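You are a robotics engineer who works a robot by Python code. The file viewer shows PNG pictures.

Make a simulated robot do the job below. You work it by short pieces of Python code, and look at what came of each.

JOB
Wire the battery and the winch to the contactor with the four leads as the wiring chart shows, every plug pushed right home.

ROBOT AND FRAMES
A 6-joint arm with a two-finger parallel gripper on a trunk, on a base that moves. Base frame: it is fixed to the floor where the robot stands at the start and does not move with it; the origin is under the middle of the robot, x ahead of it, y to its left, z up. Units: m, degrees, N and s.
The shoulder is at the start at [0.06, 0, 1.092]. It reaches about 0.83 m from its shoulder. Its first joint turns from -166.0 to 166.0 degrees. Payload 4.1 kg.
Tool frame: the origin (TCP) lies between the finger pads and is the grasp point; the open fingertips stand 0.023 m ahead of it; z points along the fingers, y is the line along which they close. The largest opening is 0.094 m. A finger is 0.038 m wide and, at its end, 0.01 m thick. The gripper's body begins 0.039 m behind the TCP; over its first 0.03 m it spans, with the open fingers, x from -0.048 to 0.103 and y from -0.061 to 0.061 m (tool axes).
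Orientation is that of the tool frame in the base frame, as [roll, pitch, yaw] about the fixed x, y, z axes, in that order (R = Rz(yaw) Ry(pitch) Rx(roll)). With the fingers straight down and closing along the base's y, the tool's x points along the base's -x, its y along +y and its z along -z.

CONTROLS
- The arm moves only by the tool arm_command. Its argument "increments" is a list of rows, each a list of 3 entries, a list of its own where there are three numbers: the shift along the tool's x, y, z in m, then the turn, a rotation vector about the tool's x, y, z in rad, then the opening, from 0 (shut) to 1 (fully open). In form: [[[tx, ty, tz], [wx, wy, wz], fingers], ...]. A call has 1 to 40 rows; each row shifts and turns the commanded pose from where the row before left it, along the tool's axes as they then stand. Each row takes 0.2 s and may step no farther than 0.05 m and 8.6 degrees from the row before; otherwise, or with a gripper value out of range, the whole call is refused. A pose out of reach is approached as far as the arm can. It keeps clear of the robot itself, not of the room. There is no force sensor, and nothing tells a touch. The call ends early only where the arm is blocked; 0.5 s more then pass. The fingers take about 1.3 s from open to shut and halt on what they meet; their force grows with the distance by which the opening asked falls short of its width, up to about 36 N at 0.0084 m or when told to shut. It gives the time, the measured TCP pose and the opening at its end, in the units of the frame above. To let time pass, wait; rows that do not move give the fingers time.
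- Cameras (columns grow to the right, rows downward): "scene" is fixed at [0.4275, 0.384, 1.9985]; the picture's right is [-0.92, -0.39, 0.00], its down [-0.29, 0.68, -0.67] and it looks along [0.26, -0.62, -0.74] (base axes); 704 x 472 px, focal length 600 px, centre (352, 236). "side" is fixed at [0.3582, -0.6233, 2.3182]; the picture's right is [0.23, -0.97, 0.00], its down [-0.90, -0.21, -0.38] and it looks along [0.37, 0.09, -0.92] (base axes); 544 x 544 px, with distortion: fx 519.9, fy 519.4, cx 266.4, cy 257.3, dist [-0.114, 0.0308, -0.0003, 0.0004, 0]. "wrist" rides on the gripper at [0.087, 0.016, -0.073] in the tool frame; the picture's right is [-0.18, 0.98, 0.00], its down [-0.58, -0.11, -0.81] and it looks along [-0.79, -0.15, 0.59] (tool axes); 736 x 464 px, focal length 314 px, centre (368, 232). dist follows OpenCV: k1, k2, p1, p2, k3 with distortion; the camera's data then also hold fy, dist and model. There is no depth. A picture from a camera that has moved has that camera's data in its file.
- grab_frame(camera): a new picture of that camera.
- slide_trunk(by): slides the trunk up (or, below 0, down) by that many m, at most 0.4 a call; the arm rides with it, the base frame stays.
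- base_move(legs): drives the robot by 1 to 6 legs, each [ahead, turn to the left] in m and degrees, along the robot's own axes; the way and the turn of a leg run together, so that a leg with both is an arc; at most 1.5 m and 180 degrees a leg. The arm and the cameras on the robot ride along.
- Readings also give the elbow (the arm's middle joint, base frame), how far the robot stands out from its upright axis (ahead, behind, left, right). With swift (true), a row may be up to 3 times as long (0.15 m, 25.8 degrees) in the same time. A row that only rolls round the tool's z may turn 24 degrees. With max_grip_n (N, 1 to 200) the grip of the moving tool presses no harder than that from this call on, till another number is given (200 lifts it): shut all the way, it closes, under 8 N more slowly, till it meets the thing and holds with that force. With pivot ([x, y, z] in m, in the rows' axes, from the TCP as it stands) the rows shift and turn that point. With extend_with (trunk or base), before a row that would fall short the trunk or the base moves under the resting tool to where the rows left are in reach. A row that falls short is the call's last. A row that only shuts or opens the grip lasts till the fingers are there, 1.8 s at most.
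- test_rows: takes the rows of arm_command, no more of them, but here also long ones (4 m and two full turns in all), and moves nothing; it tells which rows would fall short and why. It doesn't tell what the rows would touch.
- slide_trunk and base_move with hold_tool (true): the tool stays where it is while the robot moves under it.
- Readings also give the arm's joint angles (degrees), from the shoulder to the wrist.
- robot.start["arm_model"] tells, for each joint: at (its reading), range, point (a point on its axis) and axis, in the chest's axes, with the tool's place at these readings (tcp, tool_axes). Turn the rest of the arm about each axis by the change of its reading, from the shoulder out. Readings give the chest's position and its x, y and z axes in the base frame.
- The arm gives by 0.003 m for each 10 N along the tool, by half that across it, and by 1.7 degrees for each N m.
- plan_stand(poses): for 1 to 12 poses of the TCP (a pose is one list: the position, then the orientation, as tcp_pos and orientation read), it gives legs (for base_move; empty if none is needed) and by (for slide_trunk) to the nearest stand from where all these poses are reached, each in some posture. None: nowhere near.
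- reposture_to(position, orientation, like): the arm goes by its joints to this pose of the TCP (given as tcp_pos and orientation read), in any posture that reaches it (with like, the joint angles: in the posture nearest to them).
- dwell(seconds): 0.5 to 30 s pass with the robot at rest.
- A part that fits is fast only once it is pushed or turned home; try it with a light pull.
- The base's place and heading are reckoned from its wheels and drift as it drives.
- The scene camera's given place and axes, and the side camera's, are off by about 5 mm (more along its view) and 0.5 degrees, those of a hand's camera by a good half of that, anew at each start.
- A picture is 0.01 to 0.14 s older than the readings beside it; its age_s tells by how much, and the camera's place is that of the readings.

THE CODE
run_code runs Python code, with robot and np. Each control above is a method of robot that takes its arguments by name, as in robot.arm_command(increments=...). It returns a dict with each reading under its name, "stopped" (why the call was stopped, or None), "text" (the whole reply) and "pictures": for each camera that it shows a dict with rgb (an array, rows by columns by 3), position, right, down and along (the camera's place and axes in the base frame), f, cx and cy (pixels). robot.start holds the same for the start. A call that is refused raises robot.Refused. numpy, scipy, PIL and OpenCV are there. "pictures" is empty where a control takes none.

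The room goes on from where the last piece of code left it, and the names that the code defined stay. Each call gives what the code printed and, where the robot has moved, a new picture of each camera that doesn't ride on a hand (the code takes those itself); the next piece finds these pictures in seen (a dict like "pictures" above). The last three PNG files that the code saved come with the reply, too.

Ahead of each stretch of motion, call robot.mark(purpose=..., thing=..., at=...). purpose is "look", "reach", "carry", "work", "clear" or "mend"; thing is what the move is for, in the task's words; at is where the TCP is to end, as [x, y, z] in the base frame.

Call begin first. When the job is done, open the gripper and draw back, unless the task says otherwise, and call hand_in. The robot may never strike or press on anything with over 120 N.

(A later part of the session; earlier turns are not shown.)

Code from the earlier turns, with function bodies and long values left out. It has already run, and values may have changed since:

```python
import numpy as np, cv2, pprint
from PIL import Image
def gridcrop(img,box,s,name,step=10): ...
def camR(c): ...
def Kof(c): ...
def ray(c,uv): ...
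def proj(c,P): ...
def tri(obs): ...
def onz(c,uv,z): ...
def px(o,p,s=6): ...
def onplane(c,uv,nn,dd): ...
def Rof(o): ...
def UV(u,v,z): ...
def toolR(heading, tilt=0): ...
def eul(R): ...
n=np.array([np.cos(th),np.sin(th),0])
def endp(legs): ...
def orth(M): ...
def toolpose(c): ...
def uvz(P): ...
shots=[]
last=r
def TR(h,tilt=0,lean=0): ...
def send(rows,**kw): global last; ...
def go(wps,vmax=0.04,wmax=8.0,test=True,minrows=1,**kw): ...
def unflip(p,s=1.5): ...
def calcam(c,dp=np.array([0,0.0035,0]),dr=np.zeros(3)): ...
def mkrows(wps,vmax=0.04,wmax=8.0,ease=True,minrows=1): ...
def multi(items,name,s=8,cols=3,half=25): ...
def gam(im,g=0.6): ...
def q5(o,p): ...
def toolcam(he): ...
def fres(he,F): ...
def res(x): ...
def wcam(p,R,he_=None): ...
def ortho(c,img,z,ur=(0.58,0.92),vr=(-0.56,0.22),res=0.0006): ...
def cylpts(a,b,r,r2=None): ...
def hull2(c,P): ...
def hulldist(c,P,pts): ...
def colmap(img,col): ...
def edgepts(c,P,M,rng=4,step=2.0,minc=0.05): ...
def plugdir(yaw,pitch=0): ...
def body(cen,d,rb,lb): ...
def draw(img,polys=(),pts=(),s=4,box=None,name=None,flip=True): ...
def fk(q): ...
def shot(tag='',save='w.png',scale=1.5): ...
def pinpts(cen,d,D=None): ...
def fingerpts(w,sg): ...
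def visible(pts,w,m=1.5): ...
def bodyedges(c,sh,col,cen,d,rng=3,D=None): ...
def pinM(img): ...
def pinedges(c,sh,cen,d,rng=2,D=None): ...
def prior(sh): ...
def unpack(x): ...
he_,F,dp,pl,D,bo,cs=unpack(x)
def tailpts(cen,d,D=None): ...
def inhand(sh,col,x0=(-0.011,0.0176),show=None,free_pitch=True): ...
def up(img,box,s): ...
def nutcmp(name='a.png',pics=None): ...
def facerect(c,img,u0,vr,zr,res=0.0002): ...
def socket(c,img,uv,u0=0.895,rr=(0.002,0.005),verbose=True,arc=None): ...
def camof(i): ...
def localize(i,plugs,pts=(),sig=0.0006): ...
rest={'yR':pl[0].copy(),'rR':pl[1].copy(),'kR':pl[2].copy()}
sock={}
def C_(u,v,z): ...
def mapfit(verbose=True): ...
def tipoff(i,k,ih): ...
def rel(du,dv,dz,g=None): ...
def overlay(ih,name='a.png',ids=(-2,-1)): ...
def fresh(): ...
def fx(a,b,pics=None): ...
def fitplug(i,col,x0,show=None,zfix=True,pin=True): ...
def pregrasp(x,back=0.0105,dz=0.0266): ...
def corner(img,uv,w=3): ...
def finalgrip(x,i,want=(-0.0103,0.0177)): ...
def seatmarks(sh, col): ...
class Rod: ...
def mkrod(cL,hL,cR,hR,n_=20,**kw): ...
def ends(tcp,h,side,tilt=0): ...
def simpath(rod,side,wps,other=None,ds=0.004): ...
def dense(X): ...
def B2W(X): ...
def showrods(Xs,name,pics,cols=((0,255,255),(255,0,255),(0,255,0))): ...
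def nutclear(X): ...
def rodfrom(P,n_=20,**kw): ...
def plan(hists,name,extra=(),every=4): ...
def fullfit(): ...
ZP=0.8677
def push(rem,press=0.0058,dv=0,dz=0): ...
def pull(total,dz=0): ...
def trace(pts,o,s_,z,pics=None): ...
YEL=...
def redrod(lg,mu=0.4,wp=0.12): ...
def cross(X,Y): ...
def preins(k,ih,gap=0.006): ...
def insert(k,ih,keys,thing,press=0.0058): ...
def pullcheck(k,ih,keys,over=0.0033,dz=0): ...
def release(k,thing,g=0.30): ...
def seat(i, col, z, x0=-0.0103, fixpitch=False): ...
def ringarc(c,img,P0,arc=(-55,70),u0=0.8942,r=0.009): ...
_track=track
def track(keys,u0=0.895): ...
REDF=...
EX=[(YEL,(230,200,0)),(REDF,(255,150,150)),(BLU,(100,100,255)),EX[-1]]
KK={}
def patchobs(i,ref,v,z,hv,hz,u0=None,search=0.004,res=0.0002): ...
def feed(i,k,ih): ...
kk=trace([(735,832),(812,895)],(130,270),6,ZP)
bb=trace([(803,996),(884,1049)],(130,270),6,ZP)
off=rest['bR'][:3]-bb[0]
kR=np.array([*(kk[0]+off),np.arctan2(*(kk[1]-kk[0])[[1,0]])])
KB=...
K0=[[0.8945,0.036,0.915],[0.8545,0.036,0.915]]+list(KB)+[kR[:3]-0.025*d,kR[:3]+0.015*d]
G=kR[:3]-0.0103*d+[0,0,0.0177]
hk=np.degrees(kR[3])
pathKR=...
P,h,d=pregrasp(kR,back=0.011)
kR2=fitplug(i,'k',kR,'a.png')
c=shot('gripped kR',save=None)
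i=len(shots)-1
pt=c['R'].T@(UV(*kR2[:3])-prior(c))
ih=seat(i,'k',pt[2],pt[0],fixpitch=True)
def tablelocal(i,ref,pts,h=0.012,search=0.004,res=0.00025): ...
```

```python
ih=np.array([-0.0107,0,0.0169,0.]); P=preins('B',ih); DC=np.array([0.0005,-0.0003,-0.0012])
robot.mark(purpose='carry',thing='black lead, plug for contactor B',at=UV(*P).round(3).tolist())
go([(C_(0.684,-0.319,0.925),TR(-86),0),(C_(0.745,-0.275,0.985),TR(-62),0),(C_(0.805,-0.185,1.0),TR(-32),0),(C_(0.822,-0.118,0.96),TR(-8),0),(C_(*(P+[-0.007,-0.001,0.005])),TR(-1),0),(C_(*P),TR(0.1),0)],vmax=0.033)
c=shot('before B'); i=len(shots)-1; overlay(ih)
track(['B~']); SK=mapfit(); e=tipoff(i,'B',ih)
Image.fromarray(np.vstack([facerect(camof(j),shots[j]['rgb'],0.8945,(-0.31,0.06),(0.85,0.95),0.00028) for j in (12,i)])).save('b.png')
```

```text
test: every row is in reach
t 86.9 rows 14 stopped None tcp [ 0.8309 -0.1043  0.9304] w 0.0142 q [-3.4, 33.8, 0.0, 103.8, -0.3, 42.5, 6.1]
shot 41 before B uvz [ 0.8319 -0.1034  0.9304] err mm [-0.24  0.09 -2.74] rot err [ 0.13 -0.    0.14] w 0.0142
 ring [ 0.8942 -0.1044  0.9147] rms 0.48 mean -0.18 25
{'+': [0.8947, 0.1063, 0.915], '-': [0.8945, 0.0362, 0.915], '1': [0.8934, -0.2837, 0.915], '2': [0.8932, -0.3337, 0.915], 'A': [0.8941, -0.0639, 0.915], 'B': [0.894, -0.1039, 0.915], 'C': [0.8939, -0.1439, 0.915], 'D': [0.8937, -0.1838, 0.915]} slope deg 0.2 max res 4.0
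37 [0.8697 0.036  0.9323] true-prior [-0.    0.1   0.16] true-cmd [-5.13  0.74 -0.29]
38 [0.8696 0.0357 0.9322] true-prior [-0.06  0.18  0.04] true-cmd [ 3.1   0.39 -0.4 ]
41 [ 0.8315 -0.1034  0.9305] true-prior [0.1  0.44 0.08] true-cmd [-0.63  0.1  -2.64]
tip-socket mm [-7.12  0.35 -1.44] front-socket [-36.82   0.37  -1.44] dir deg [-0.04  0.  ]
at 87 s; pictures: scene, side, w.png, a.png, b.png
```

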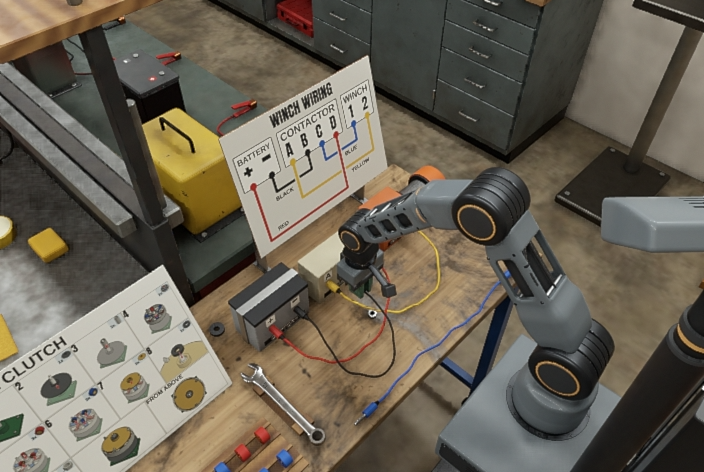

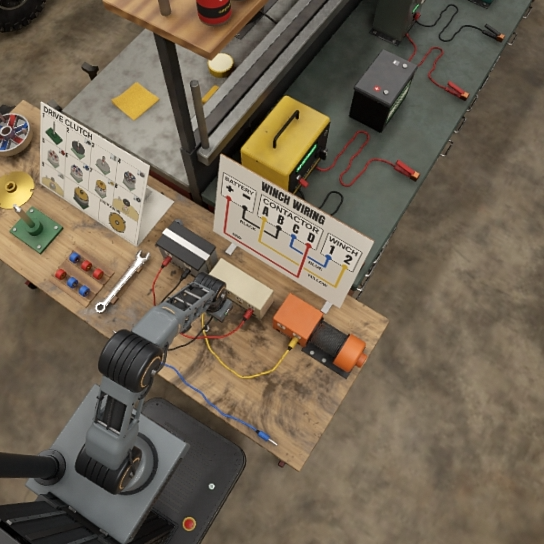

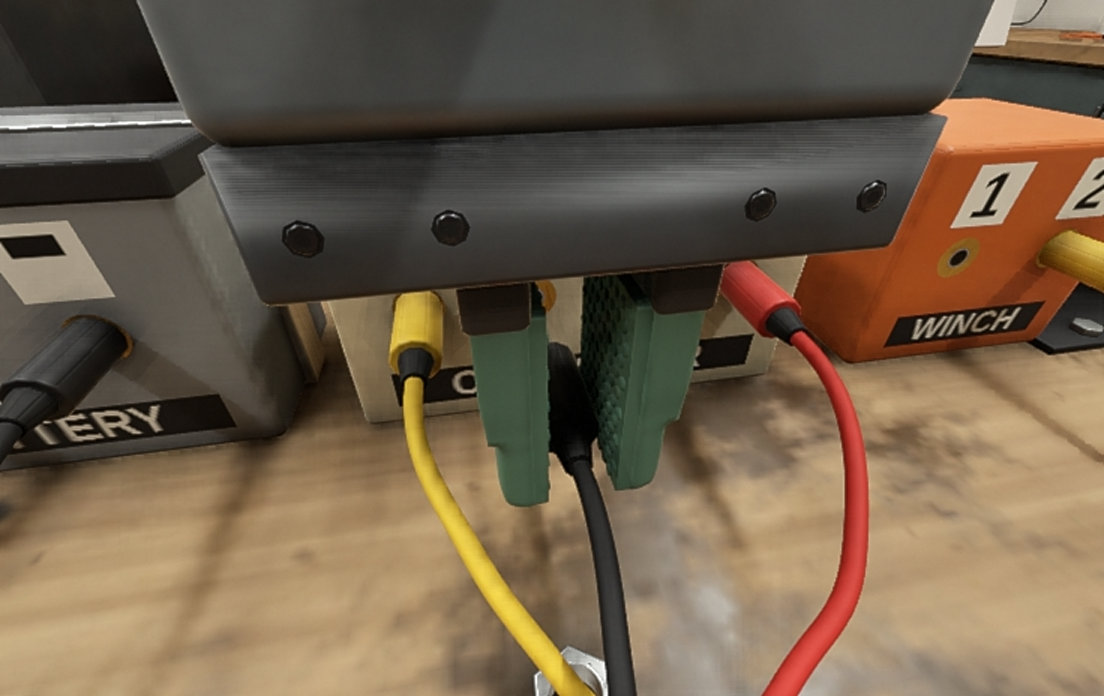

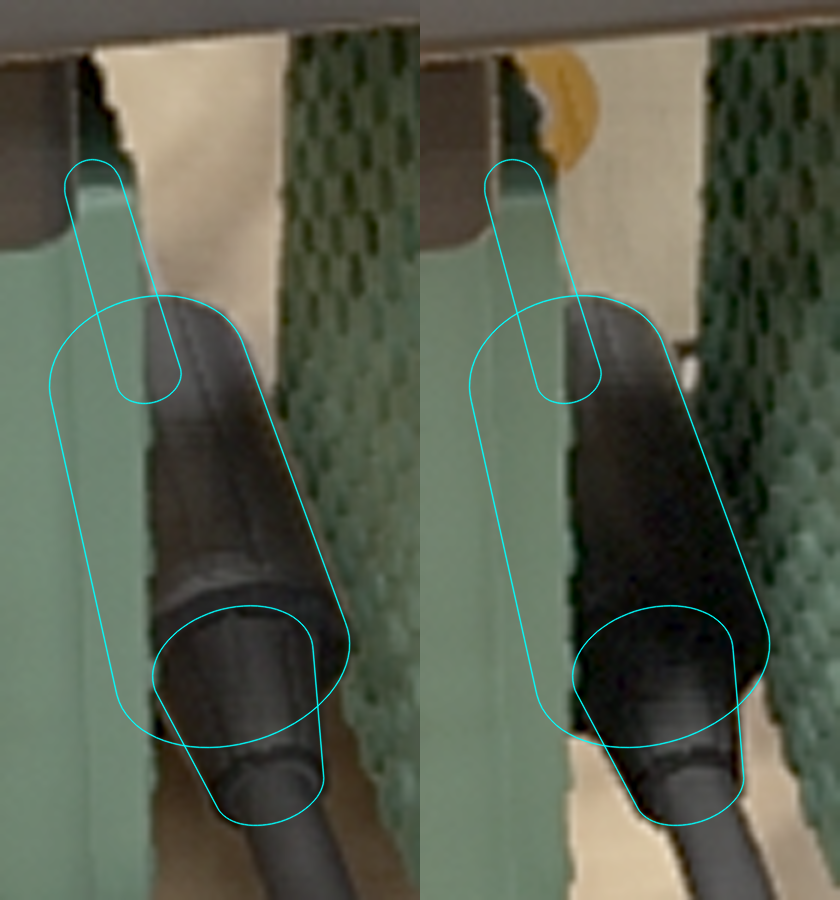

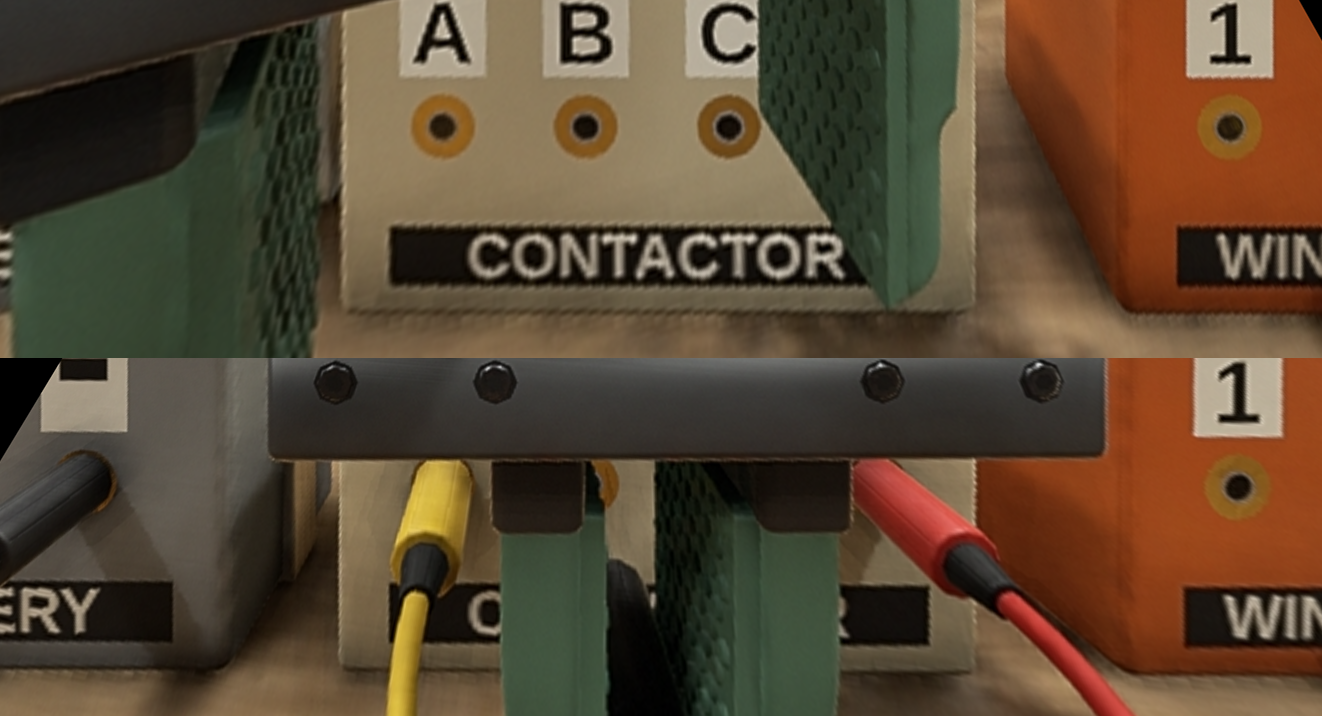

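```python
def track(keys,u0=0.895):
    i=len(shots)-1; c=camof(i)
    for k in keys:
        try:
            if k.endswith('~'): sock[i,k[0]]=ringarc(c,shots[i]['rgb'],SK[k[0]],arc=(-55,35),r=0.00905)
            else:
                uv=proj(c,UV(*SK[k]))
                if 10<uv[0]<726: _track([k])
        except Exception as ex: print('no',k,ex)
    if not any(j==i for j,k in sock): shots[i]['true']=prior(shots[i])
track(['B~','1']); SK=mapfit(False); e=tipoff(41,'B',ih)
print('direct',(1000*(uvz(shots[41]['true']+shots[41]['R']@[ih[0]-0.0447,0,ih[2]])-uvz(onplane(camof(41),sock[41,'B'],n,SK['B'][0])))).round(2))
assert abs(e[1])<0.002 and abs(e[2])<0.0025
BIAS=(0.0002,-0.0004)
insert('B',ih,['1'],'black plug into contactor socket B')
overlay(ih,ids=(-3,-2,-1))
```

```text
ring [ 0.8942 -0.1039  0.915 ] rms 0.18 mean -0.04 18
 socket [ 0.895  -0.2873  0.9136] r 3.53 rms 0.13
tip-socket mm [-6.32  0.33 -1.84] front-socket [-36.02   0.35  -1.84] dir deg [-0.04  0.  ]
direct [-6.32  0.29 -2.06]
t 88.4 rows 5 stopped None tcp [ 0.8498 -0.1034  0.9321] w 0.0141 q [-3.2, 36.0, 0.0, 99.3, -0.3, 45.3, 6.1]
shot 42 in B uvz [ 0.848  -0.1032  0.9319] err mm [-0.45  0.51 -2.58] rot err [0.3  0.56 0.2 ] w 0.0141
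 socket [ 0.895  -0.2844  0.9144] r 3.51 rms 0.12
tip-socket mm [ 9.34 -0.13 -0.4 ] front-socket [-20.36  -0.08  -0.11] dir deg [-0.1  -0.56]
lag change mm -0.4586963603022305
t 89.9 rows 7 stopped None tcp [ 0.8703 -0.1041  0.9318] w 0.0141 q [-2.8, 39.4, 0.0, 93.4, -0.1, 48.0, 5.3]
shot 43 home B uvz [ 0.8705 -0.1033  0.9316] err mm [-4.14  0.25 -3.05] rot err [0.16 0.71 0.01] w 0.0141
 socket [ 0.895  -0.2844  0.9145] r 3.56 rms 0.12
tip-socket mm [30.64 -0.34 -0.88] front-socket [ 0.94 -0.38 -0.52] dir deg [ 0.09 -0.71]
true-cmd [-5.09 -0.65 -2.94]
at 90 s; pictures: scene, side, w.png, a.png
```

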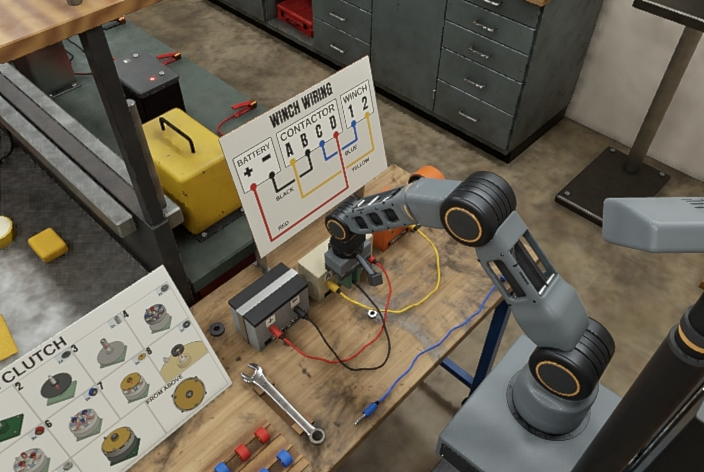

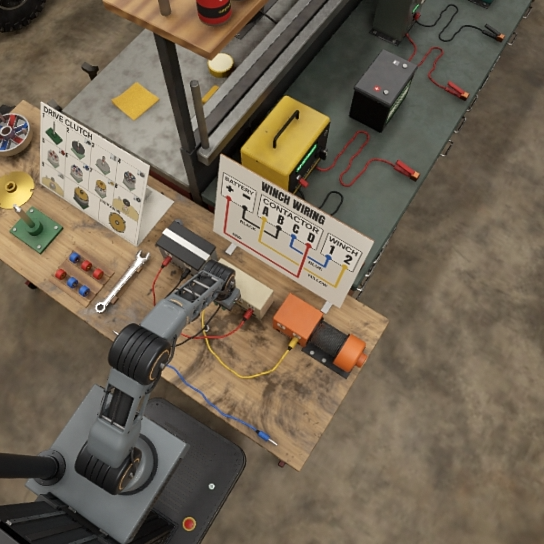

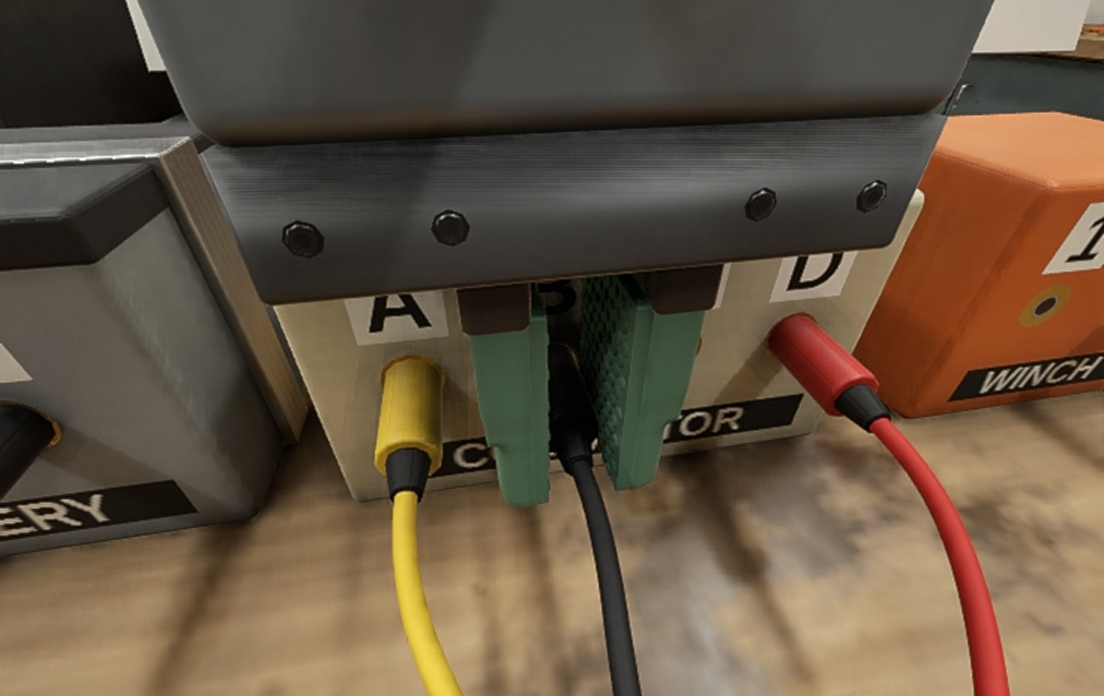

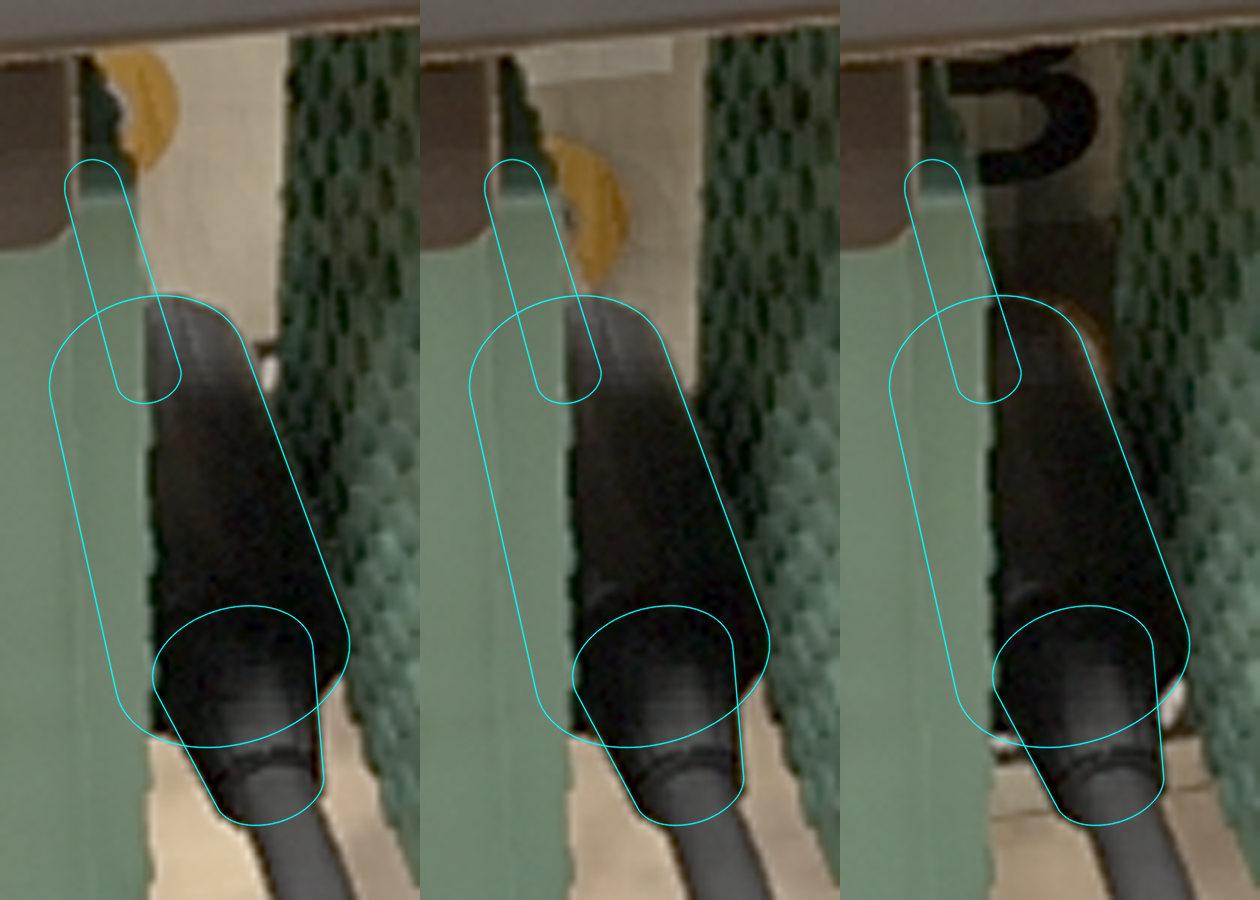

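```python
pullcheck('B',ih,['1'])
F_=fresh(); gridcrop(F_['scene']['rgb'],(280,250,520,430),5,'b.png')
BLKF=KK[0.11].X
EX=[(YEL,(230,200,0)),(REDF,(255,150,150)),(BLKF,(60,60,60)),EX[-1]]
P=preins('1',[-0.0103,0,0.0177]); BB={}
pathB=[(0.6293,-0.390,0.885,-90),(0.637,-0.385,0.922,-82),(0.70,-0.345,0.965,-50),(0.785,-0.298,0.96,-14),(*(P+[-0.012,-0.001,0.004]),-2),(*P,0),(0.869,-0.284,0.933,0)]
hs=[]
for lg in (0.085,0.11):
    rod=mkrod([0.632,0.080,ZP],90,[0.6293,-0.4006,ZP],-90,lg=lg,mu=0.4,wp=0.12)
    h_=simpath(rod,'R',pathB); BB[lg]=rod; hs.append(h_)
    print(lg,min(nutclear(X) for X in h_),min(X[:,0].min() for X in h_),rod.X[:2].round(3),[cross(X,BLKF)+cross(X,YEL) for X in h_[::8]])
plan(hs,'c.png',EX,every=8)
```

```text
t 90.8 rows 4 stopped None tcp [ 0.871  -0.1037  0.9315] w 0.0141 q [-2.9, 38.6, 0.0, 94.7, -0.1, 46.6, 5.4]
shot 44 pull B uvz [ 0.8692 -0.1027  0.9317] err mm [ 2.97  0.86 -2.9 ] rot err [0.06 0.06 0.02] w 0.0141
 socket [ 0.895  -0.2841  0.9147] r 3.55 rms 0.12
tip-socket mm [30.41  0.2  -0.44] front-socket [ 0.71  0.16 -0.41] dir deg [ 0.08 -0.06]
true-cmd [ 2.92 -0.11 -3.13]
0.085 0.09180171720641989 0.6253310640710198 [[0.625 0.086 0.868]
 [0.632 0.047 0.868]] [[], [], [], [], [], [], [(-0.32, 53)], [(-0.28, 59)], [(-0.26, 29)], [(-0.23, 11)]]
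0.11 0.09125771110226362 0.6217155477199517 [[0.622 0.085 0.868]
 [0.631 0.046 0.868]] [[], [], [], [], [], [], [(-0.32, 53)], [(-0.28, 61)], [(-0.26, 36)], [(-0.23, 18)]]
at 91 s; pictures: scene, side, a.png, b.png, c.png
```

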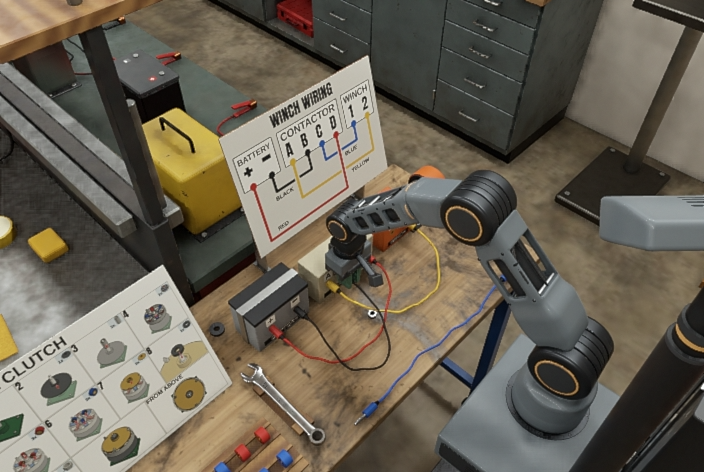

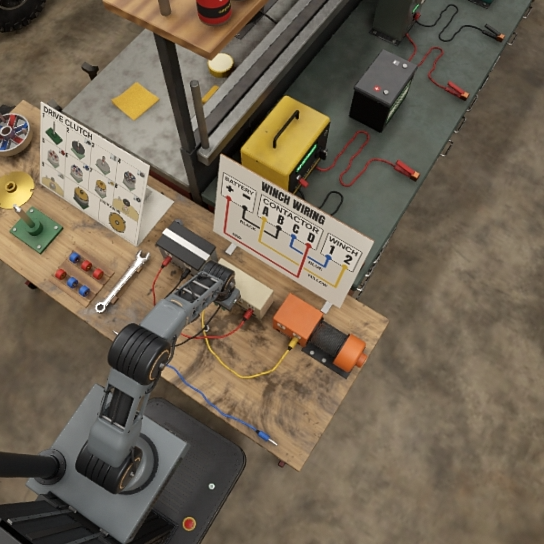

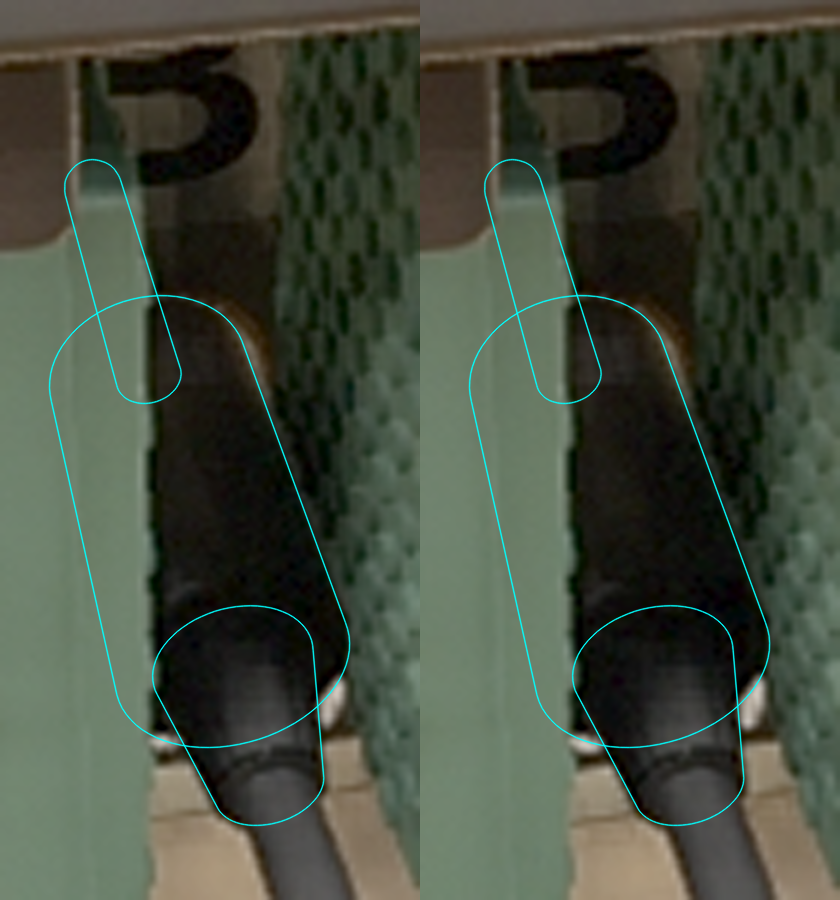

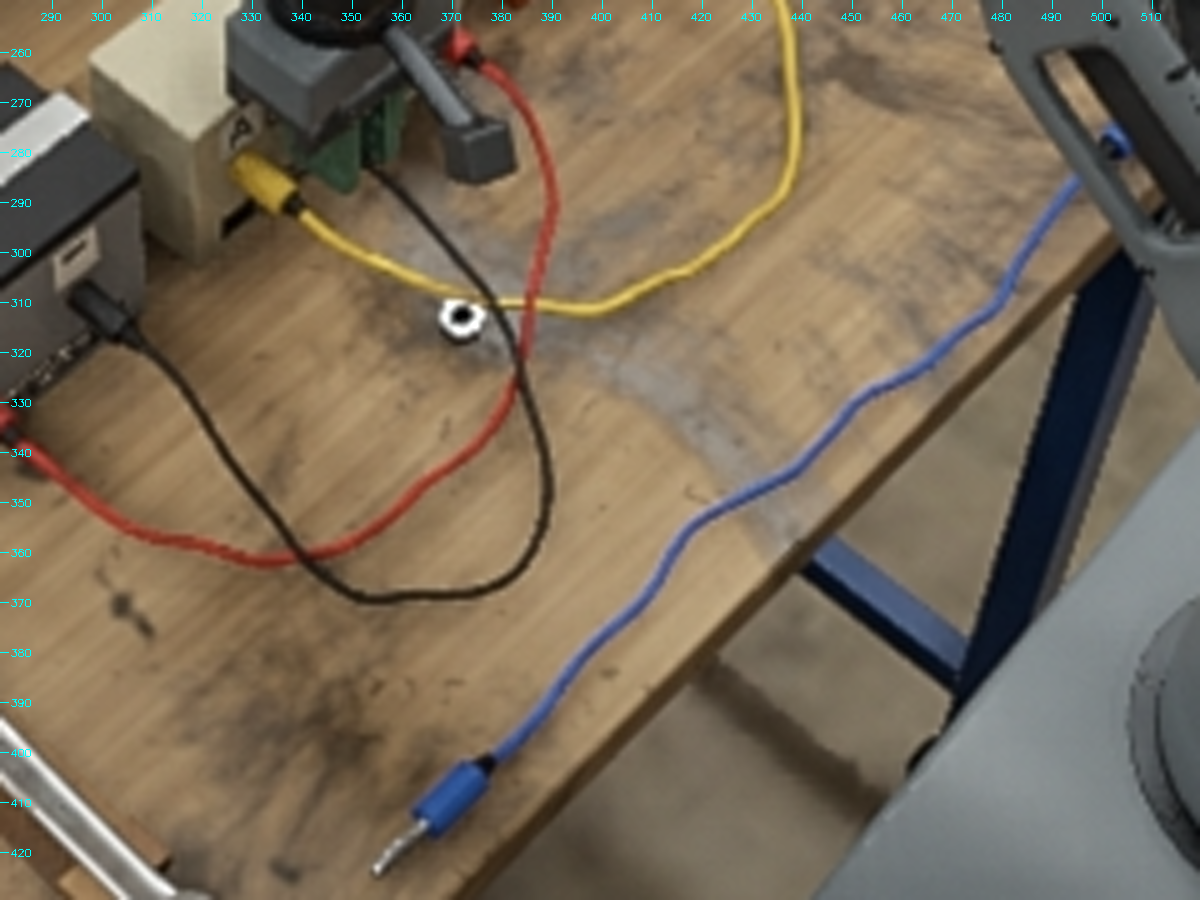

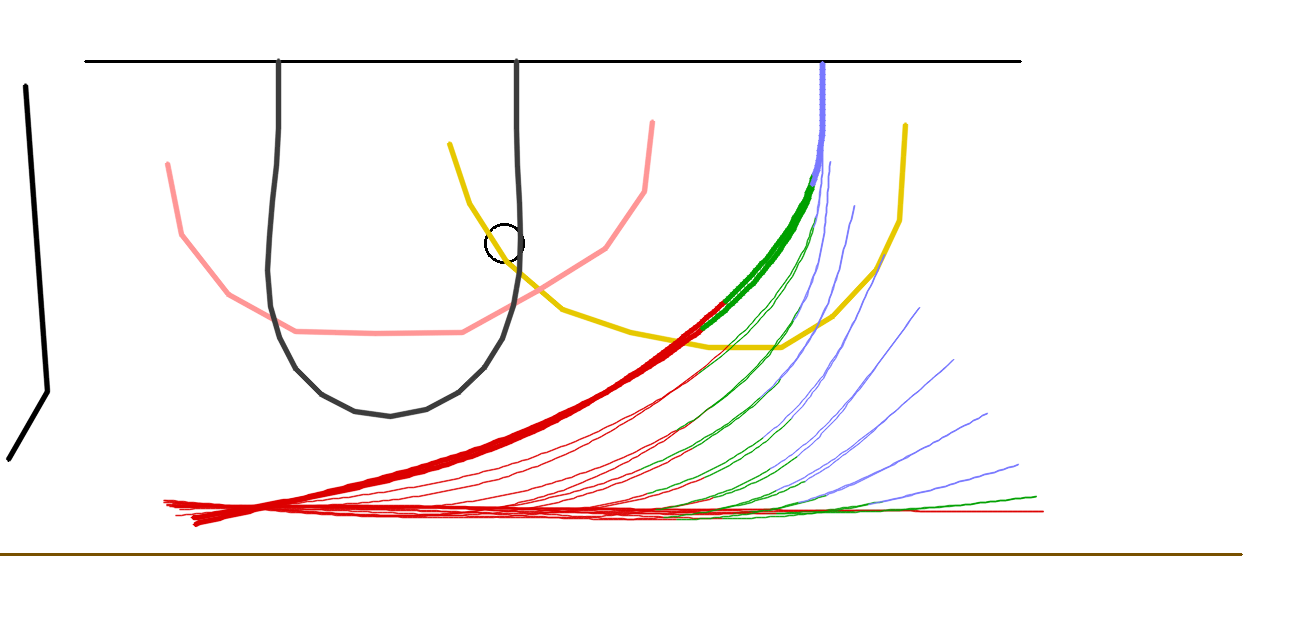

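```python
pathB=[(0.6293,-0.390,0.885,-90),(0.640,-0.387,0.922,-84),(0.705,-0.362,0.96,-58),(0.785,-0.312,0.958,-20),(*(P+[-0.012,-0.003,0.004]),-3),(*P,0),(0.869,-0.284,0.933,0)]
hs=[]
for lg,mu in ((0.085,0.4),(0.11,0.25)):
    rod=mkrod([0.632,0.080,ZP],90,[0.6293,-0.4006,ZP],-90,lg=lg,mu=mu,wp=0.12)
    h_=simpath(rod,'R',pathB); BB[lg]=rod; hs.append(h_)
    print(lg,[((X[0]*0.625+X[1]*0.375)[:2]*1000).round().tolist() for X in h_[::6]])
plan(hs,'c.png',EX,every=8)
```

```text
0.085 [[632.0, 81.0], [632.0, 80.0], [632.0, 78.0], [632.0, 78.0], [632.0, 77.0], [632.0, 77.0], [632.0, 77.0], [632.0, 77.0], [632.0, 77.0], [633.0, 77.0], [633.0, 77.0], [633.0, 76.0], [631.0, 74.0], [628.0, 69.0]]
0.11 [[632.0, 81.0], [632.0, 80.0], [632.0, 79.0], [632.0, 79.0], [632.0, 79.0], [632.0, 80.0], [632.0, 80.0], [632.0, 81.0], [632.0, 81.0], [632.0, 80.0], [631.0, 80.0], [630.0, 79.0], [625.0, 74.0], [621.0, 64.0]]
at 91 s; pictures: c.png
```

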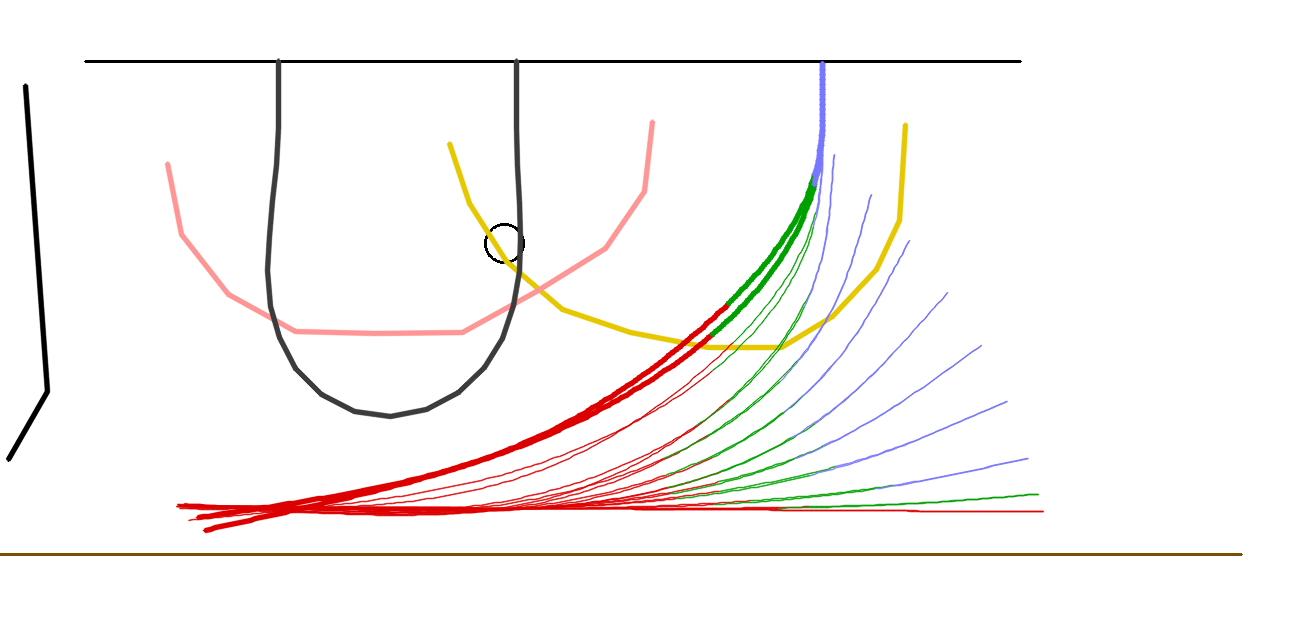

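```python
release('B','black plug in contactor socket B',g=0.27)
bR=rest['bR'].copy(); P,h,d=pregrasp(bR,back=0.011)
robot.mark(purpose='reach',thing='blue lead, right plug',at=UV(*(P-[0,0,0.009])).round(3).tolist())
DC=np.array([0.001,0.0005,-0.001])
go([(C_(0.864,-0.104,0.968),TR(0),0.27),(C_(0.79,-0.19,0.99),TR(-32),0.42),(C_(*(P-0.022*d+[0.012,0,0.06])),TR(h+6),0.42),(C_(*(P+[0,0,0.018])),TR(h),0.42),(C_(*P),TR(h),0.42)],vmax=0.045)
c=shot('round bR'); i=len(shots)-1
localize(i,[('b',bR)]); bR2=fitplug(i,'b',bR,'a.png')
```

```text
t 92.0 rows 2 stopped None tcp [ 0.8677 -0.1026  0.9334] w 0.0255 q [-3.0, 38.4, 0.0, 94.8, -0.1, 46.8, 5.5]
test: every row is in reach
t 95.5 rows 15 stopped None tcp [ 0.6255 -0.3897  0.8943] w 0.0394 q [46.4, 25.3, 0.0, 129.0, -0.3, 25.6, 45.9]
shot 45 round bR uvz [ 0.626  -0.3899  0.8949] err mm [-2.29  0.17 -0.42] rot err [ 0.01 -0.25 -0.06] w 0.0394
45 true [ 0.6255 -0.3895  0.8938] true-cam [-0.48  0.37 -1.08] true-tcp [ 0.07  0.17 -0.5 ] true-cmd [-2.76  0.54 -1.5 ]
plug [ 0.6293 -0.4006  0.8677] yaw -90.16 in tool [-11.01   3.73  26.14] yaw in tool -0.51 med 0.25
at 95 s; pictures: scene, side, w.png, a.png
```

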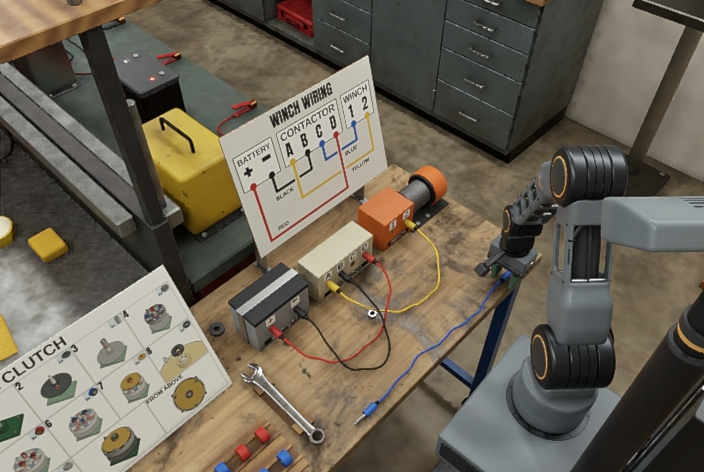

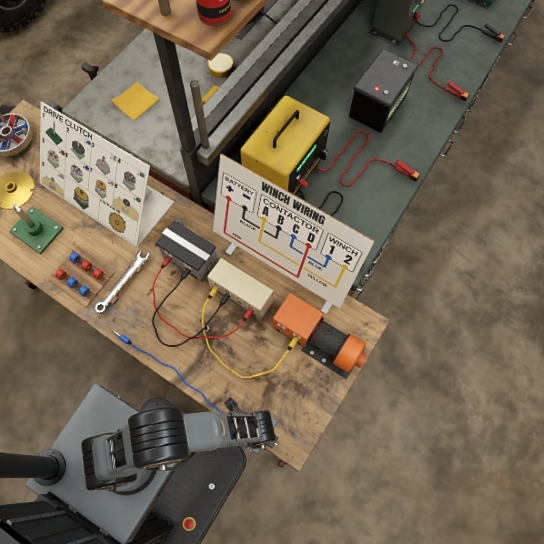

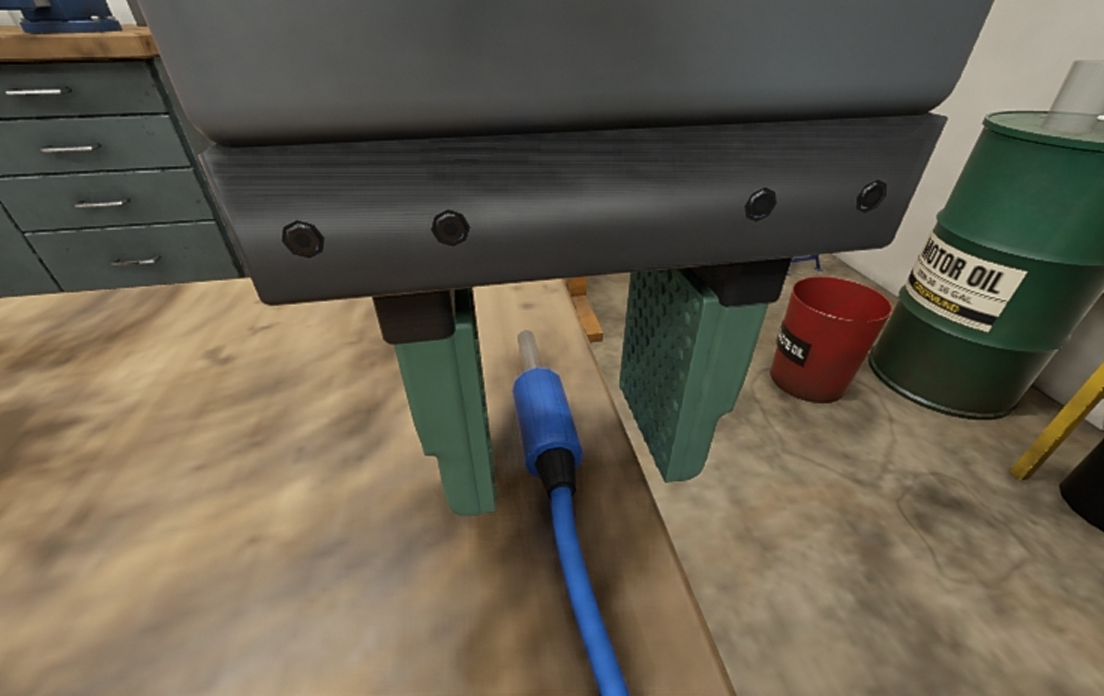

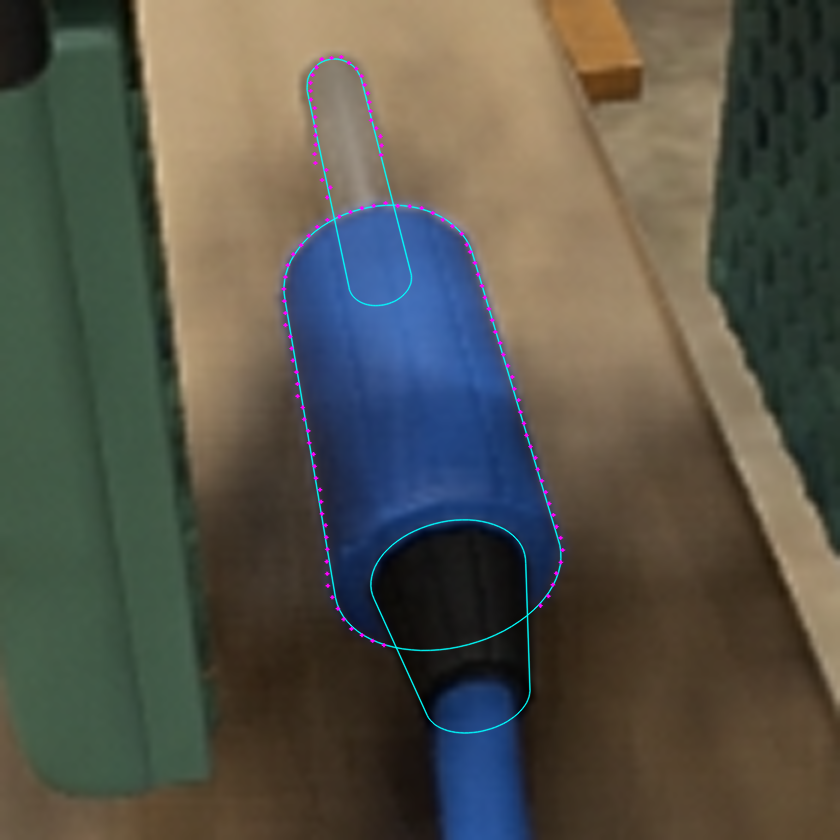

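```python
print('edge',[uvz(onz(camof(45),unflip(uv),0.860)).round(4) for uv in [(566,285),(640,465),(728,690)]])
finalgrip(bR2,45,want=(-0.0105,0.0177))
c=shot('gripped bR',save=None); i=len(shots)-1
pt=c['R'].T@(UV(*bR2[:3])-prior(c)); print('plug in tool',pt*1000)
for z in (0.016,0.017,0.018,0.019): seat(i,'b',z)
ih=seat(i,'b',pt[2],pt[0])
assert 0.012<last['gripper_width']<0.017 and 0.015<pt[2]<0.0198
P=preins('1',ih,gap=0.007); DC=np.array([0.001,0.001,-0.002])
robot.mark(purpose='carry',thing='blue lead, plug for winch 1',at=UV(*P).round(3).tolist())
go([(C_(0.640,-0.387,0.922),TR(-84),0),(C_(0.705,-0.362,0.96),TR(-58),0),(C_(0.785,-0.312,0.958),TR(-20),0),(C_(*(P+[-0.012,-0.003,0.004])),TR(-3),0),(C_(*P),TR(0),0)],vmax=0.03)
c=shot('before 1'); i=len(shots)-1; seat(i,'b',pt[2]); overlay(ih)
track(['1~','C']); SK=mapfit(False); e=tipoff(i,'1',ih)
```

```text
edge [array([ 0.604 , -0.4924,  0.86  ]), array([ 0.6048, -0.3858,  0.86  ]), array([ 0.606 , -0.3313,  0.86  ])]
final shift [-0.51  3.73  8.44] yaw 0.51
t 97.1 rows 3 stopped None tcp [ 0.6315 -0.3909  0.8861] w 0.0146 q [45.8, 27.1, 0.0, 128.0, -0.4, 24.7, 46.5]
shot 46 gripped bR uvz [ 0.6314 -0.3898  0.8848] err mm [-0.61  0.76 -2.05] rot err [ 0.03 -0.26 -0.17] w 0.0146
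plug in tool [-10.19865094  -2.22475507  17.79953657]
seat 46 x -7.42 z 16.0 pitch -2.24
seat 46 x -8.61 z 17.0 pitch -1.25
seat 46 x -9.79 z 18.0 pitch -0.27
seat 46 x -10.97 z 19.0 pitch 0.76
seat 46 x -9.56 z 17.8 pitch -0.47
test: every row is in reach
t 100.3 rows 14 stopped None tcp [ 0.8303 -0.2829  0.9331] w 0.0145 q [18.9, 35.4, 0.0, 100.2, -0.1, 44.6, -16.4]
shot 47 before 1 uvz [ 0.8288 -0.2823  0.9337] err mm [-2.41  2.3  -1.09] rot err [-0.12  0.31  0.  ] w 0.0145
seat 47 x -9.46 z 17.8 pitch 0.37
 ring [ 0.8942 -0.2796  0.9101] rms 0.0 mean -0.0 2
 socket [ 0.895  -0.1432  0.9149] r 3.61 rms 0.07
tip-socket mm [-12.16  -2.31   3.12] front-socket [-41.86  -2.31   3.52] dir deg [-0.   -0.78]
at 100 s; pictures: scene, side, w.png, a.png
```

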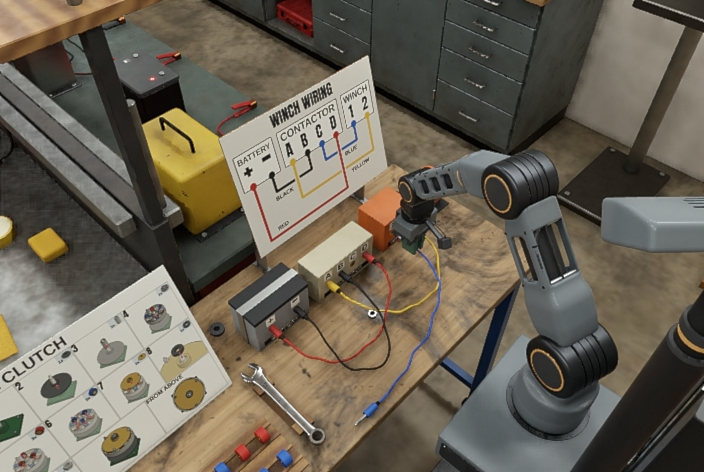

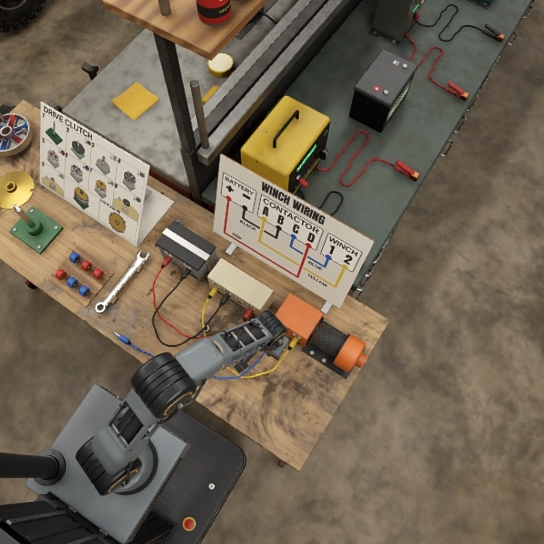

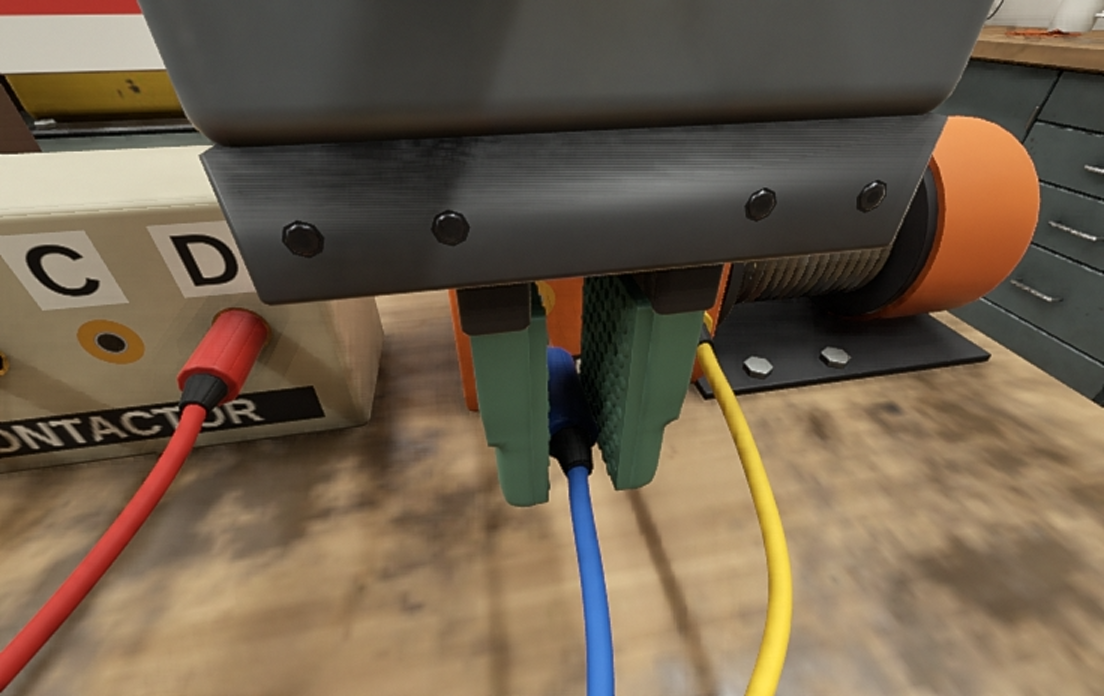

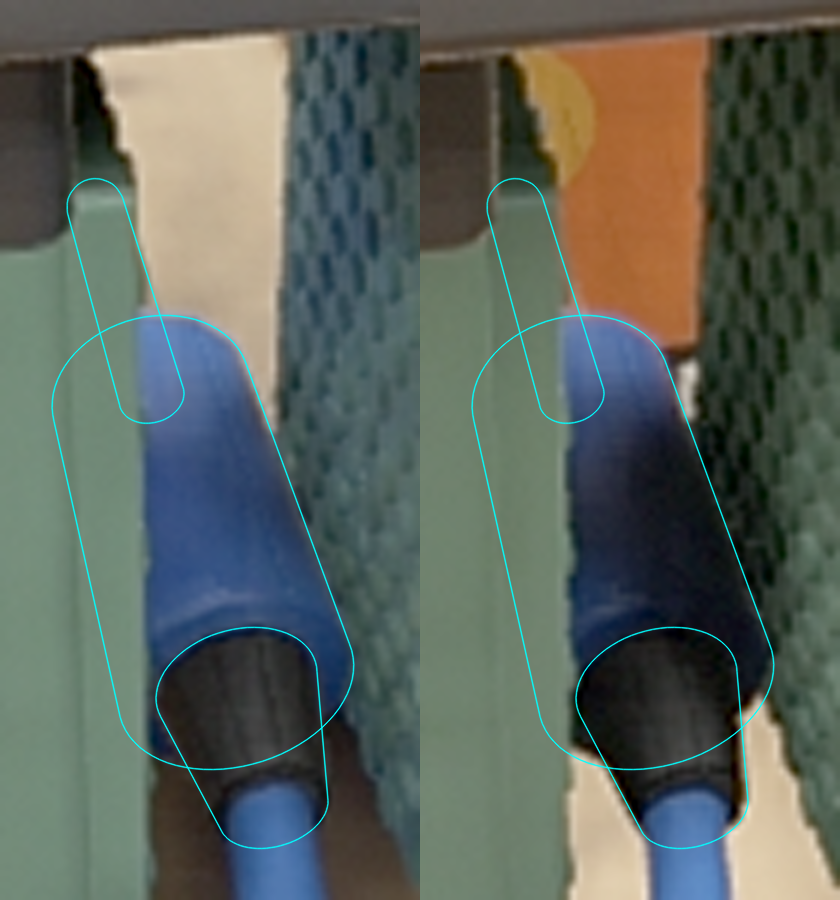

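```python
del sock[47,'1']; shots[47].pop('true')
def ringarc2(c,img,P0,arc=(-55,45),u0=0.8934,r=0.00905):
    f=img.astype(float)+1; M=2*f[...,1]/(f[...,0]+10); fake=np.stack([np.full(M.shape,200.),np.zeros(M.shape),200-220*M*0.7],-1)
    return ringarc(c,fake,P0,arc,u0,r)
ringarc2(camof(6),shots[6]['rgb'],SK['2']); ringarc2(camof(5),shots[5]['rgb'],SK['2'])
sock[47,'1']=ringarc2(camof(47),shots[47]['rgb'],SK['1'])
SK=mapfit(); ih=np.array([-0.0094,0,0.0177,0.0]); e=tipoff(47,'1',ih)
print('direct',(1000*(uvz(shots[47]['true']+shots[47]['R']@[ih[0]-0.0447,0,ih[2]])-uvz(onplane(camof(47),sock[47,'1'],n,SK['1'][0])))).round(2))
print([ (proj(camof(47),UV(*b))-unflip(uv)).round(1) for b,uv in zip(bo,[(835,355),(758,365)])])
```

```text
ring [ 0.8934 -0.3328  0.9148] rms 0.14 mean 0.02 20
 ring [ 0.8934 -0.3332  0.9149] rms 0.11 mean -0.0 20
 ring [ 0.8934 -0.2829  0.9155] rms 0.42 mean -0.07 20
{'+': [0.8948, 0.1063, 0.915], '-': [0.8946, 0.0362, 0.915], '1': [0.8935, -0.2836, 0.915], '2': [0.8933, -0.3336, 0.915], 'A': [0.8943, -0.0638, 0.915], 'B': [0.8941, -0.1038, 0.915], 'C': [0.894, -0.1438, 0.915], 'D': [0.8938, -0.1837, 0.915]} slope deg 0.2 max res 4.0
43 [ 0.8696 -0.1041  0.9317] true-prior [-0.79 -0.43  0.  ] true-cmd [-5.02 -0.61 -2.94]
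44 [ 0.8692 -0.1036  0.9315] true-prior [-0.92 -0.45 -0.11] true-cmd [ 2.95 -0.09 -3.13]
47 [ 0.8288 -0.2831  0.9334] true-prior [-0.77 -0.44 -0.  ] true-cmd [-2.43  1.57 -1.39]
tip-socket mm [-10.69   0.56   0.41] front-socket [-40.39   0.56   0.57] dir deg [-0.   -0.31]
direct [-10.69   0.46   0.42]
[array([0.2, 0.3]), array([ 0.8, -0.6])]
at 100 s; pictures: none, as the robot has not moved
```

```python
BIAS=(0.0004,-0.0004)
insert('1',ih,['C'],'blue plug into winch socket 1')
overlay(ih,ids=(-3,-2,-1))
```

```text
t 101.7 rows 5 stopped None tcp [ 0.8505 -0.2831  0.9326] w 0.0145 q [18.2, 38.4, 0.0, 94.7, -0.1, 47.2, -15.4]
shot 48 in 1 uvz [ 0.8507 -0.2847  0.9338] err mm [-1.21  0.1  -0.16] rot err [-0.05  0.24  0.3 ] w 0.0145
 socket [ 0.895  -0.1435  0.9143] r 3.65 rms 0.07
tip-socket mm [10.86 -0.2   0.46] front-socket [-18.84  -0.05   0.59] dir deg [-0.3  -0.24]
lag change mm 0.8597038553890353
t 103.1 rows 7 stopped None tcp [ 0.8705 -0.2835  0.9338] w 0.0145 q [17.6, 41.7, 0.0, 89.0, -0.2, 50.1, -14.8]
shot 49 home 1 uvz [ 0.8697 -0.2837  0.9341] err mm [-6.85  0.93  0.7 ] rot err [-0.05  0.6   0.29] w 0.0145
 socket [ 0.895  -0.1434  0.9152] r 3.64 rms 0.09
tip-socket mm [30.   -0.17  0.16] front-socket [ 0.3  -0.02  0.47] dir deg [-0.29 -0.6 ]
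true-cmd [-6.94  1.06  0.04]
at 103 s; pictures: scene, side, w.png, a.png
```

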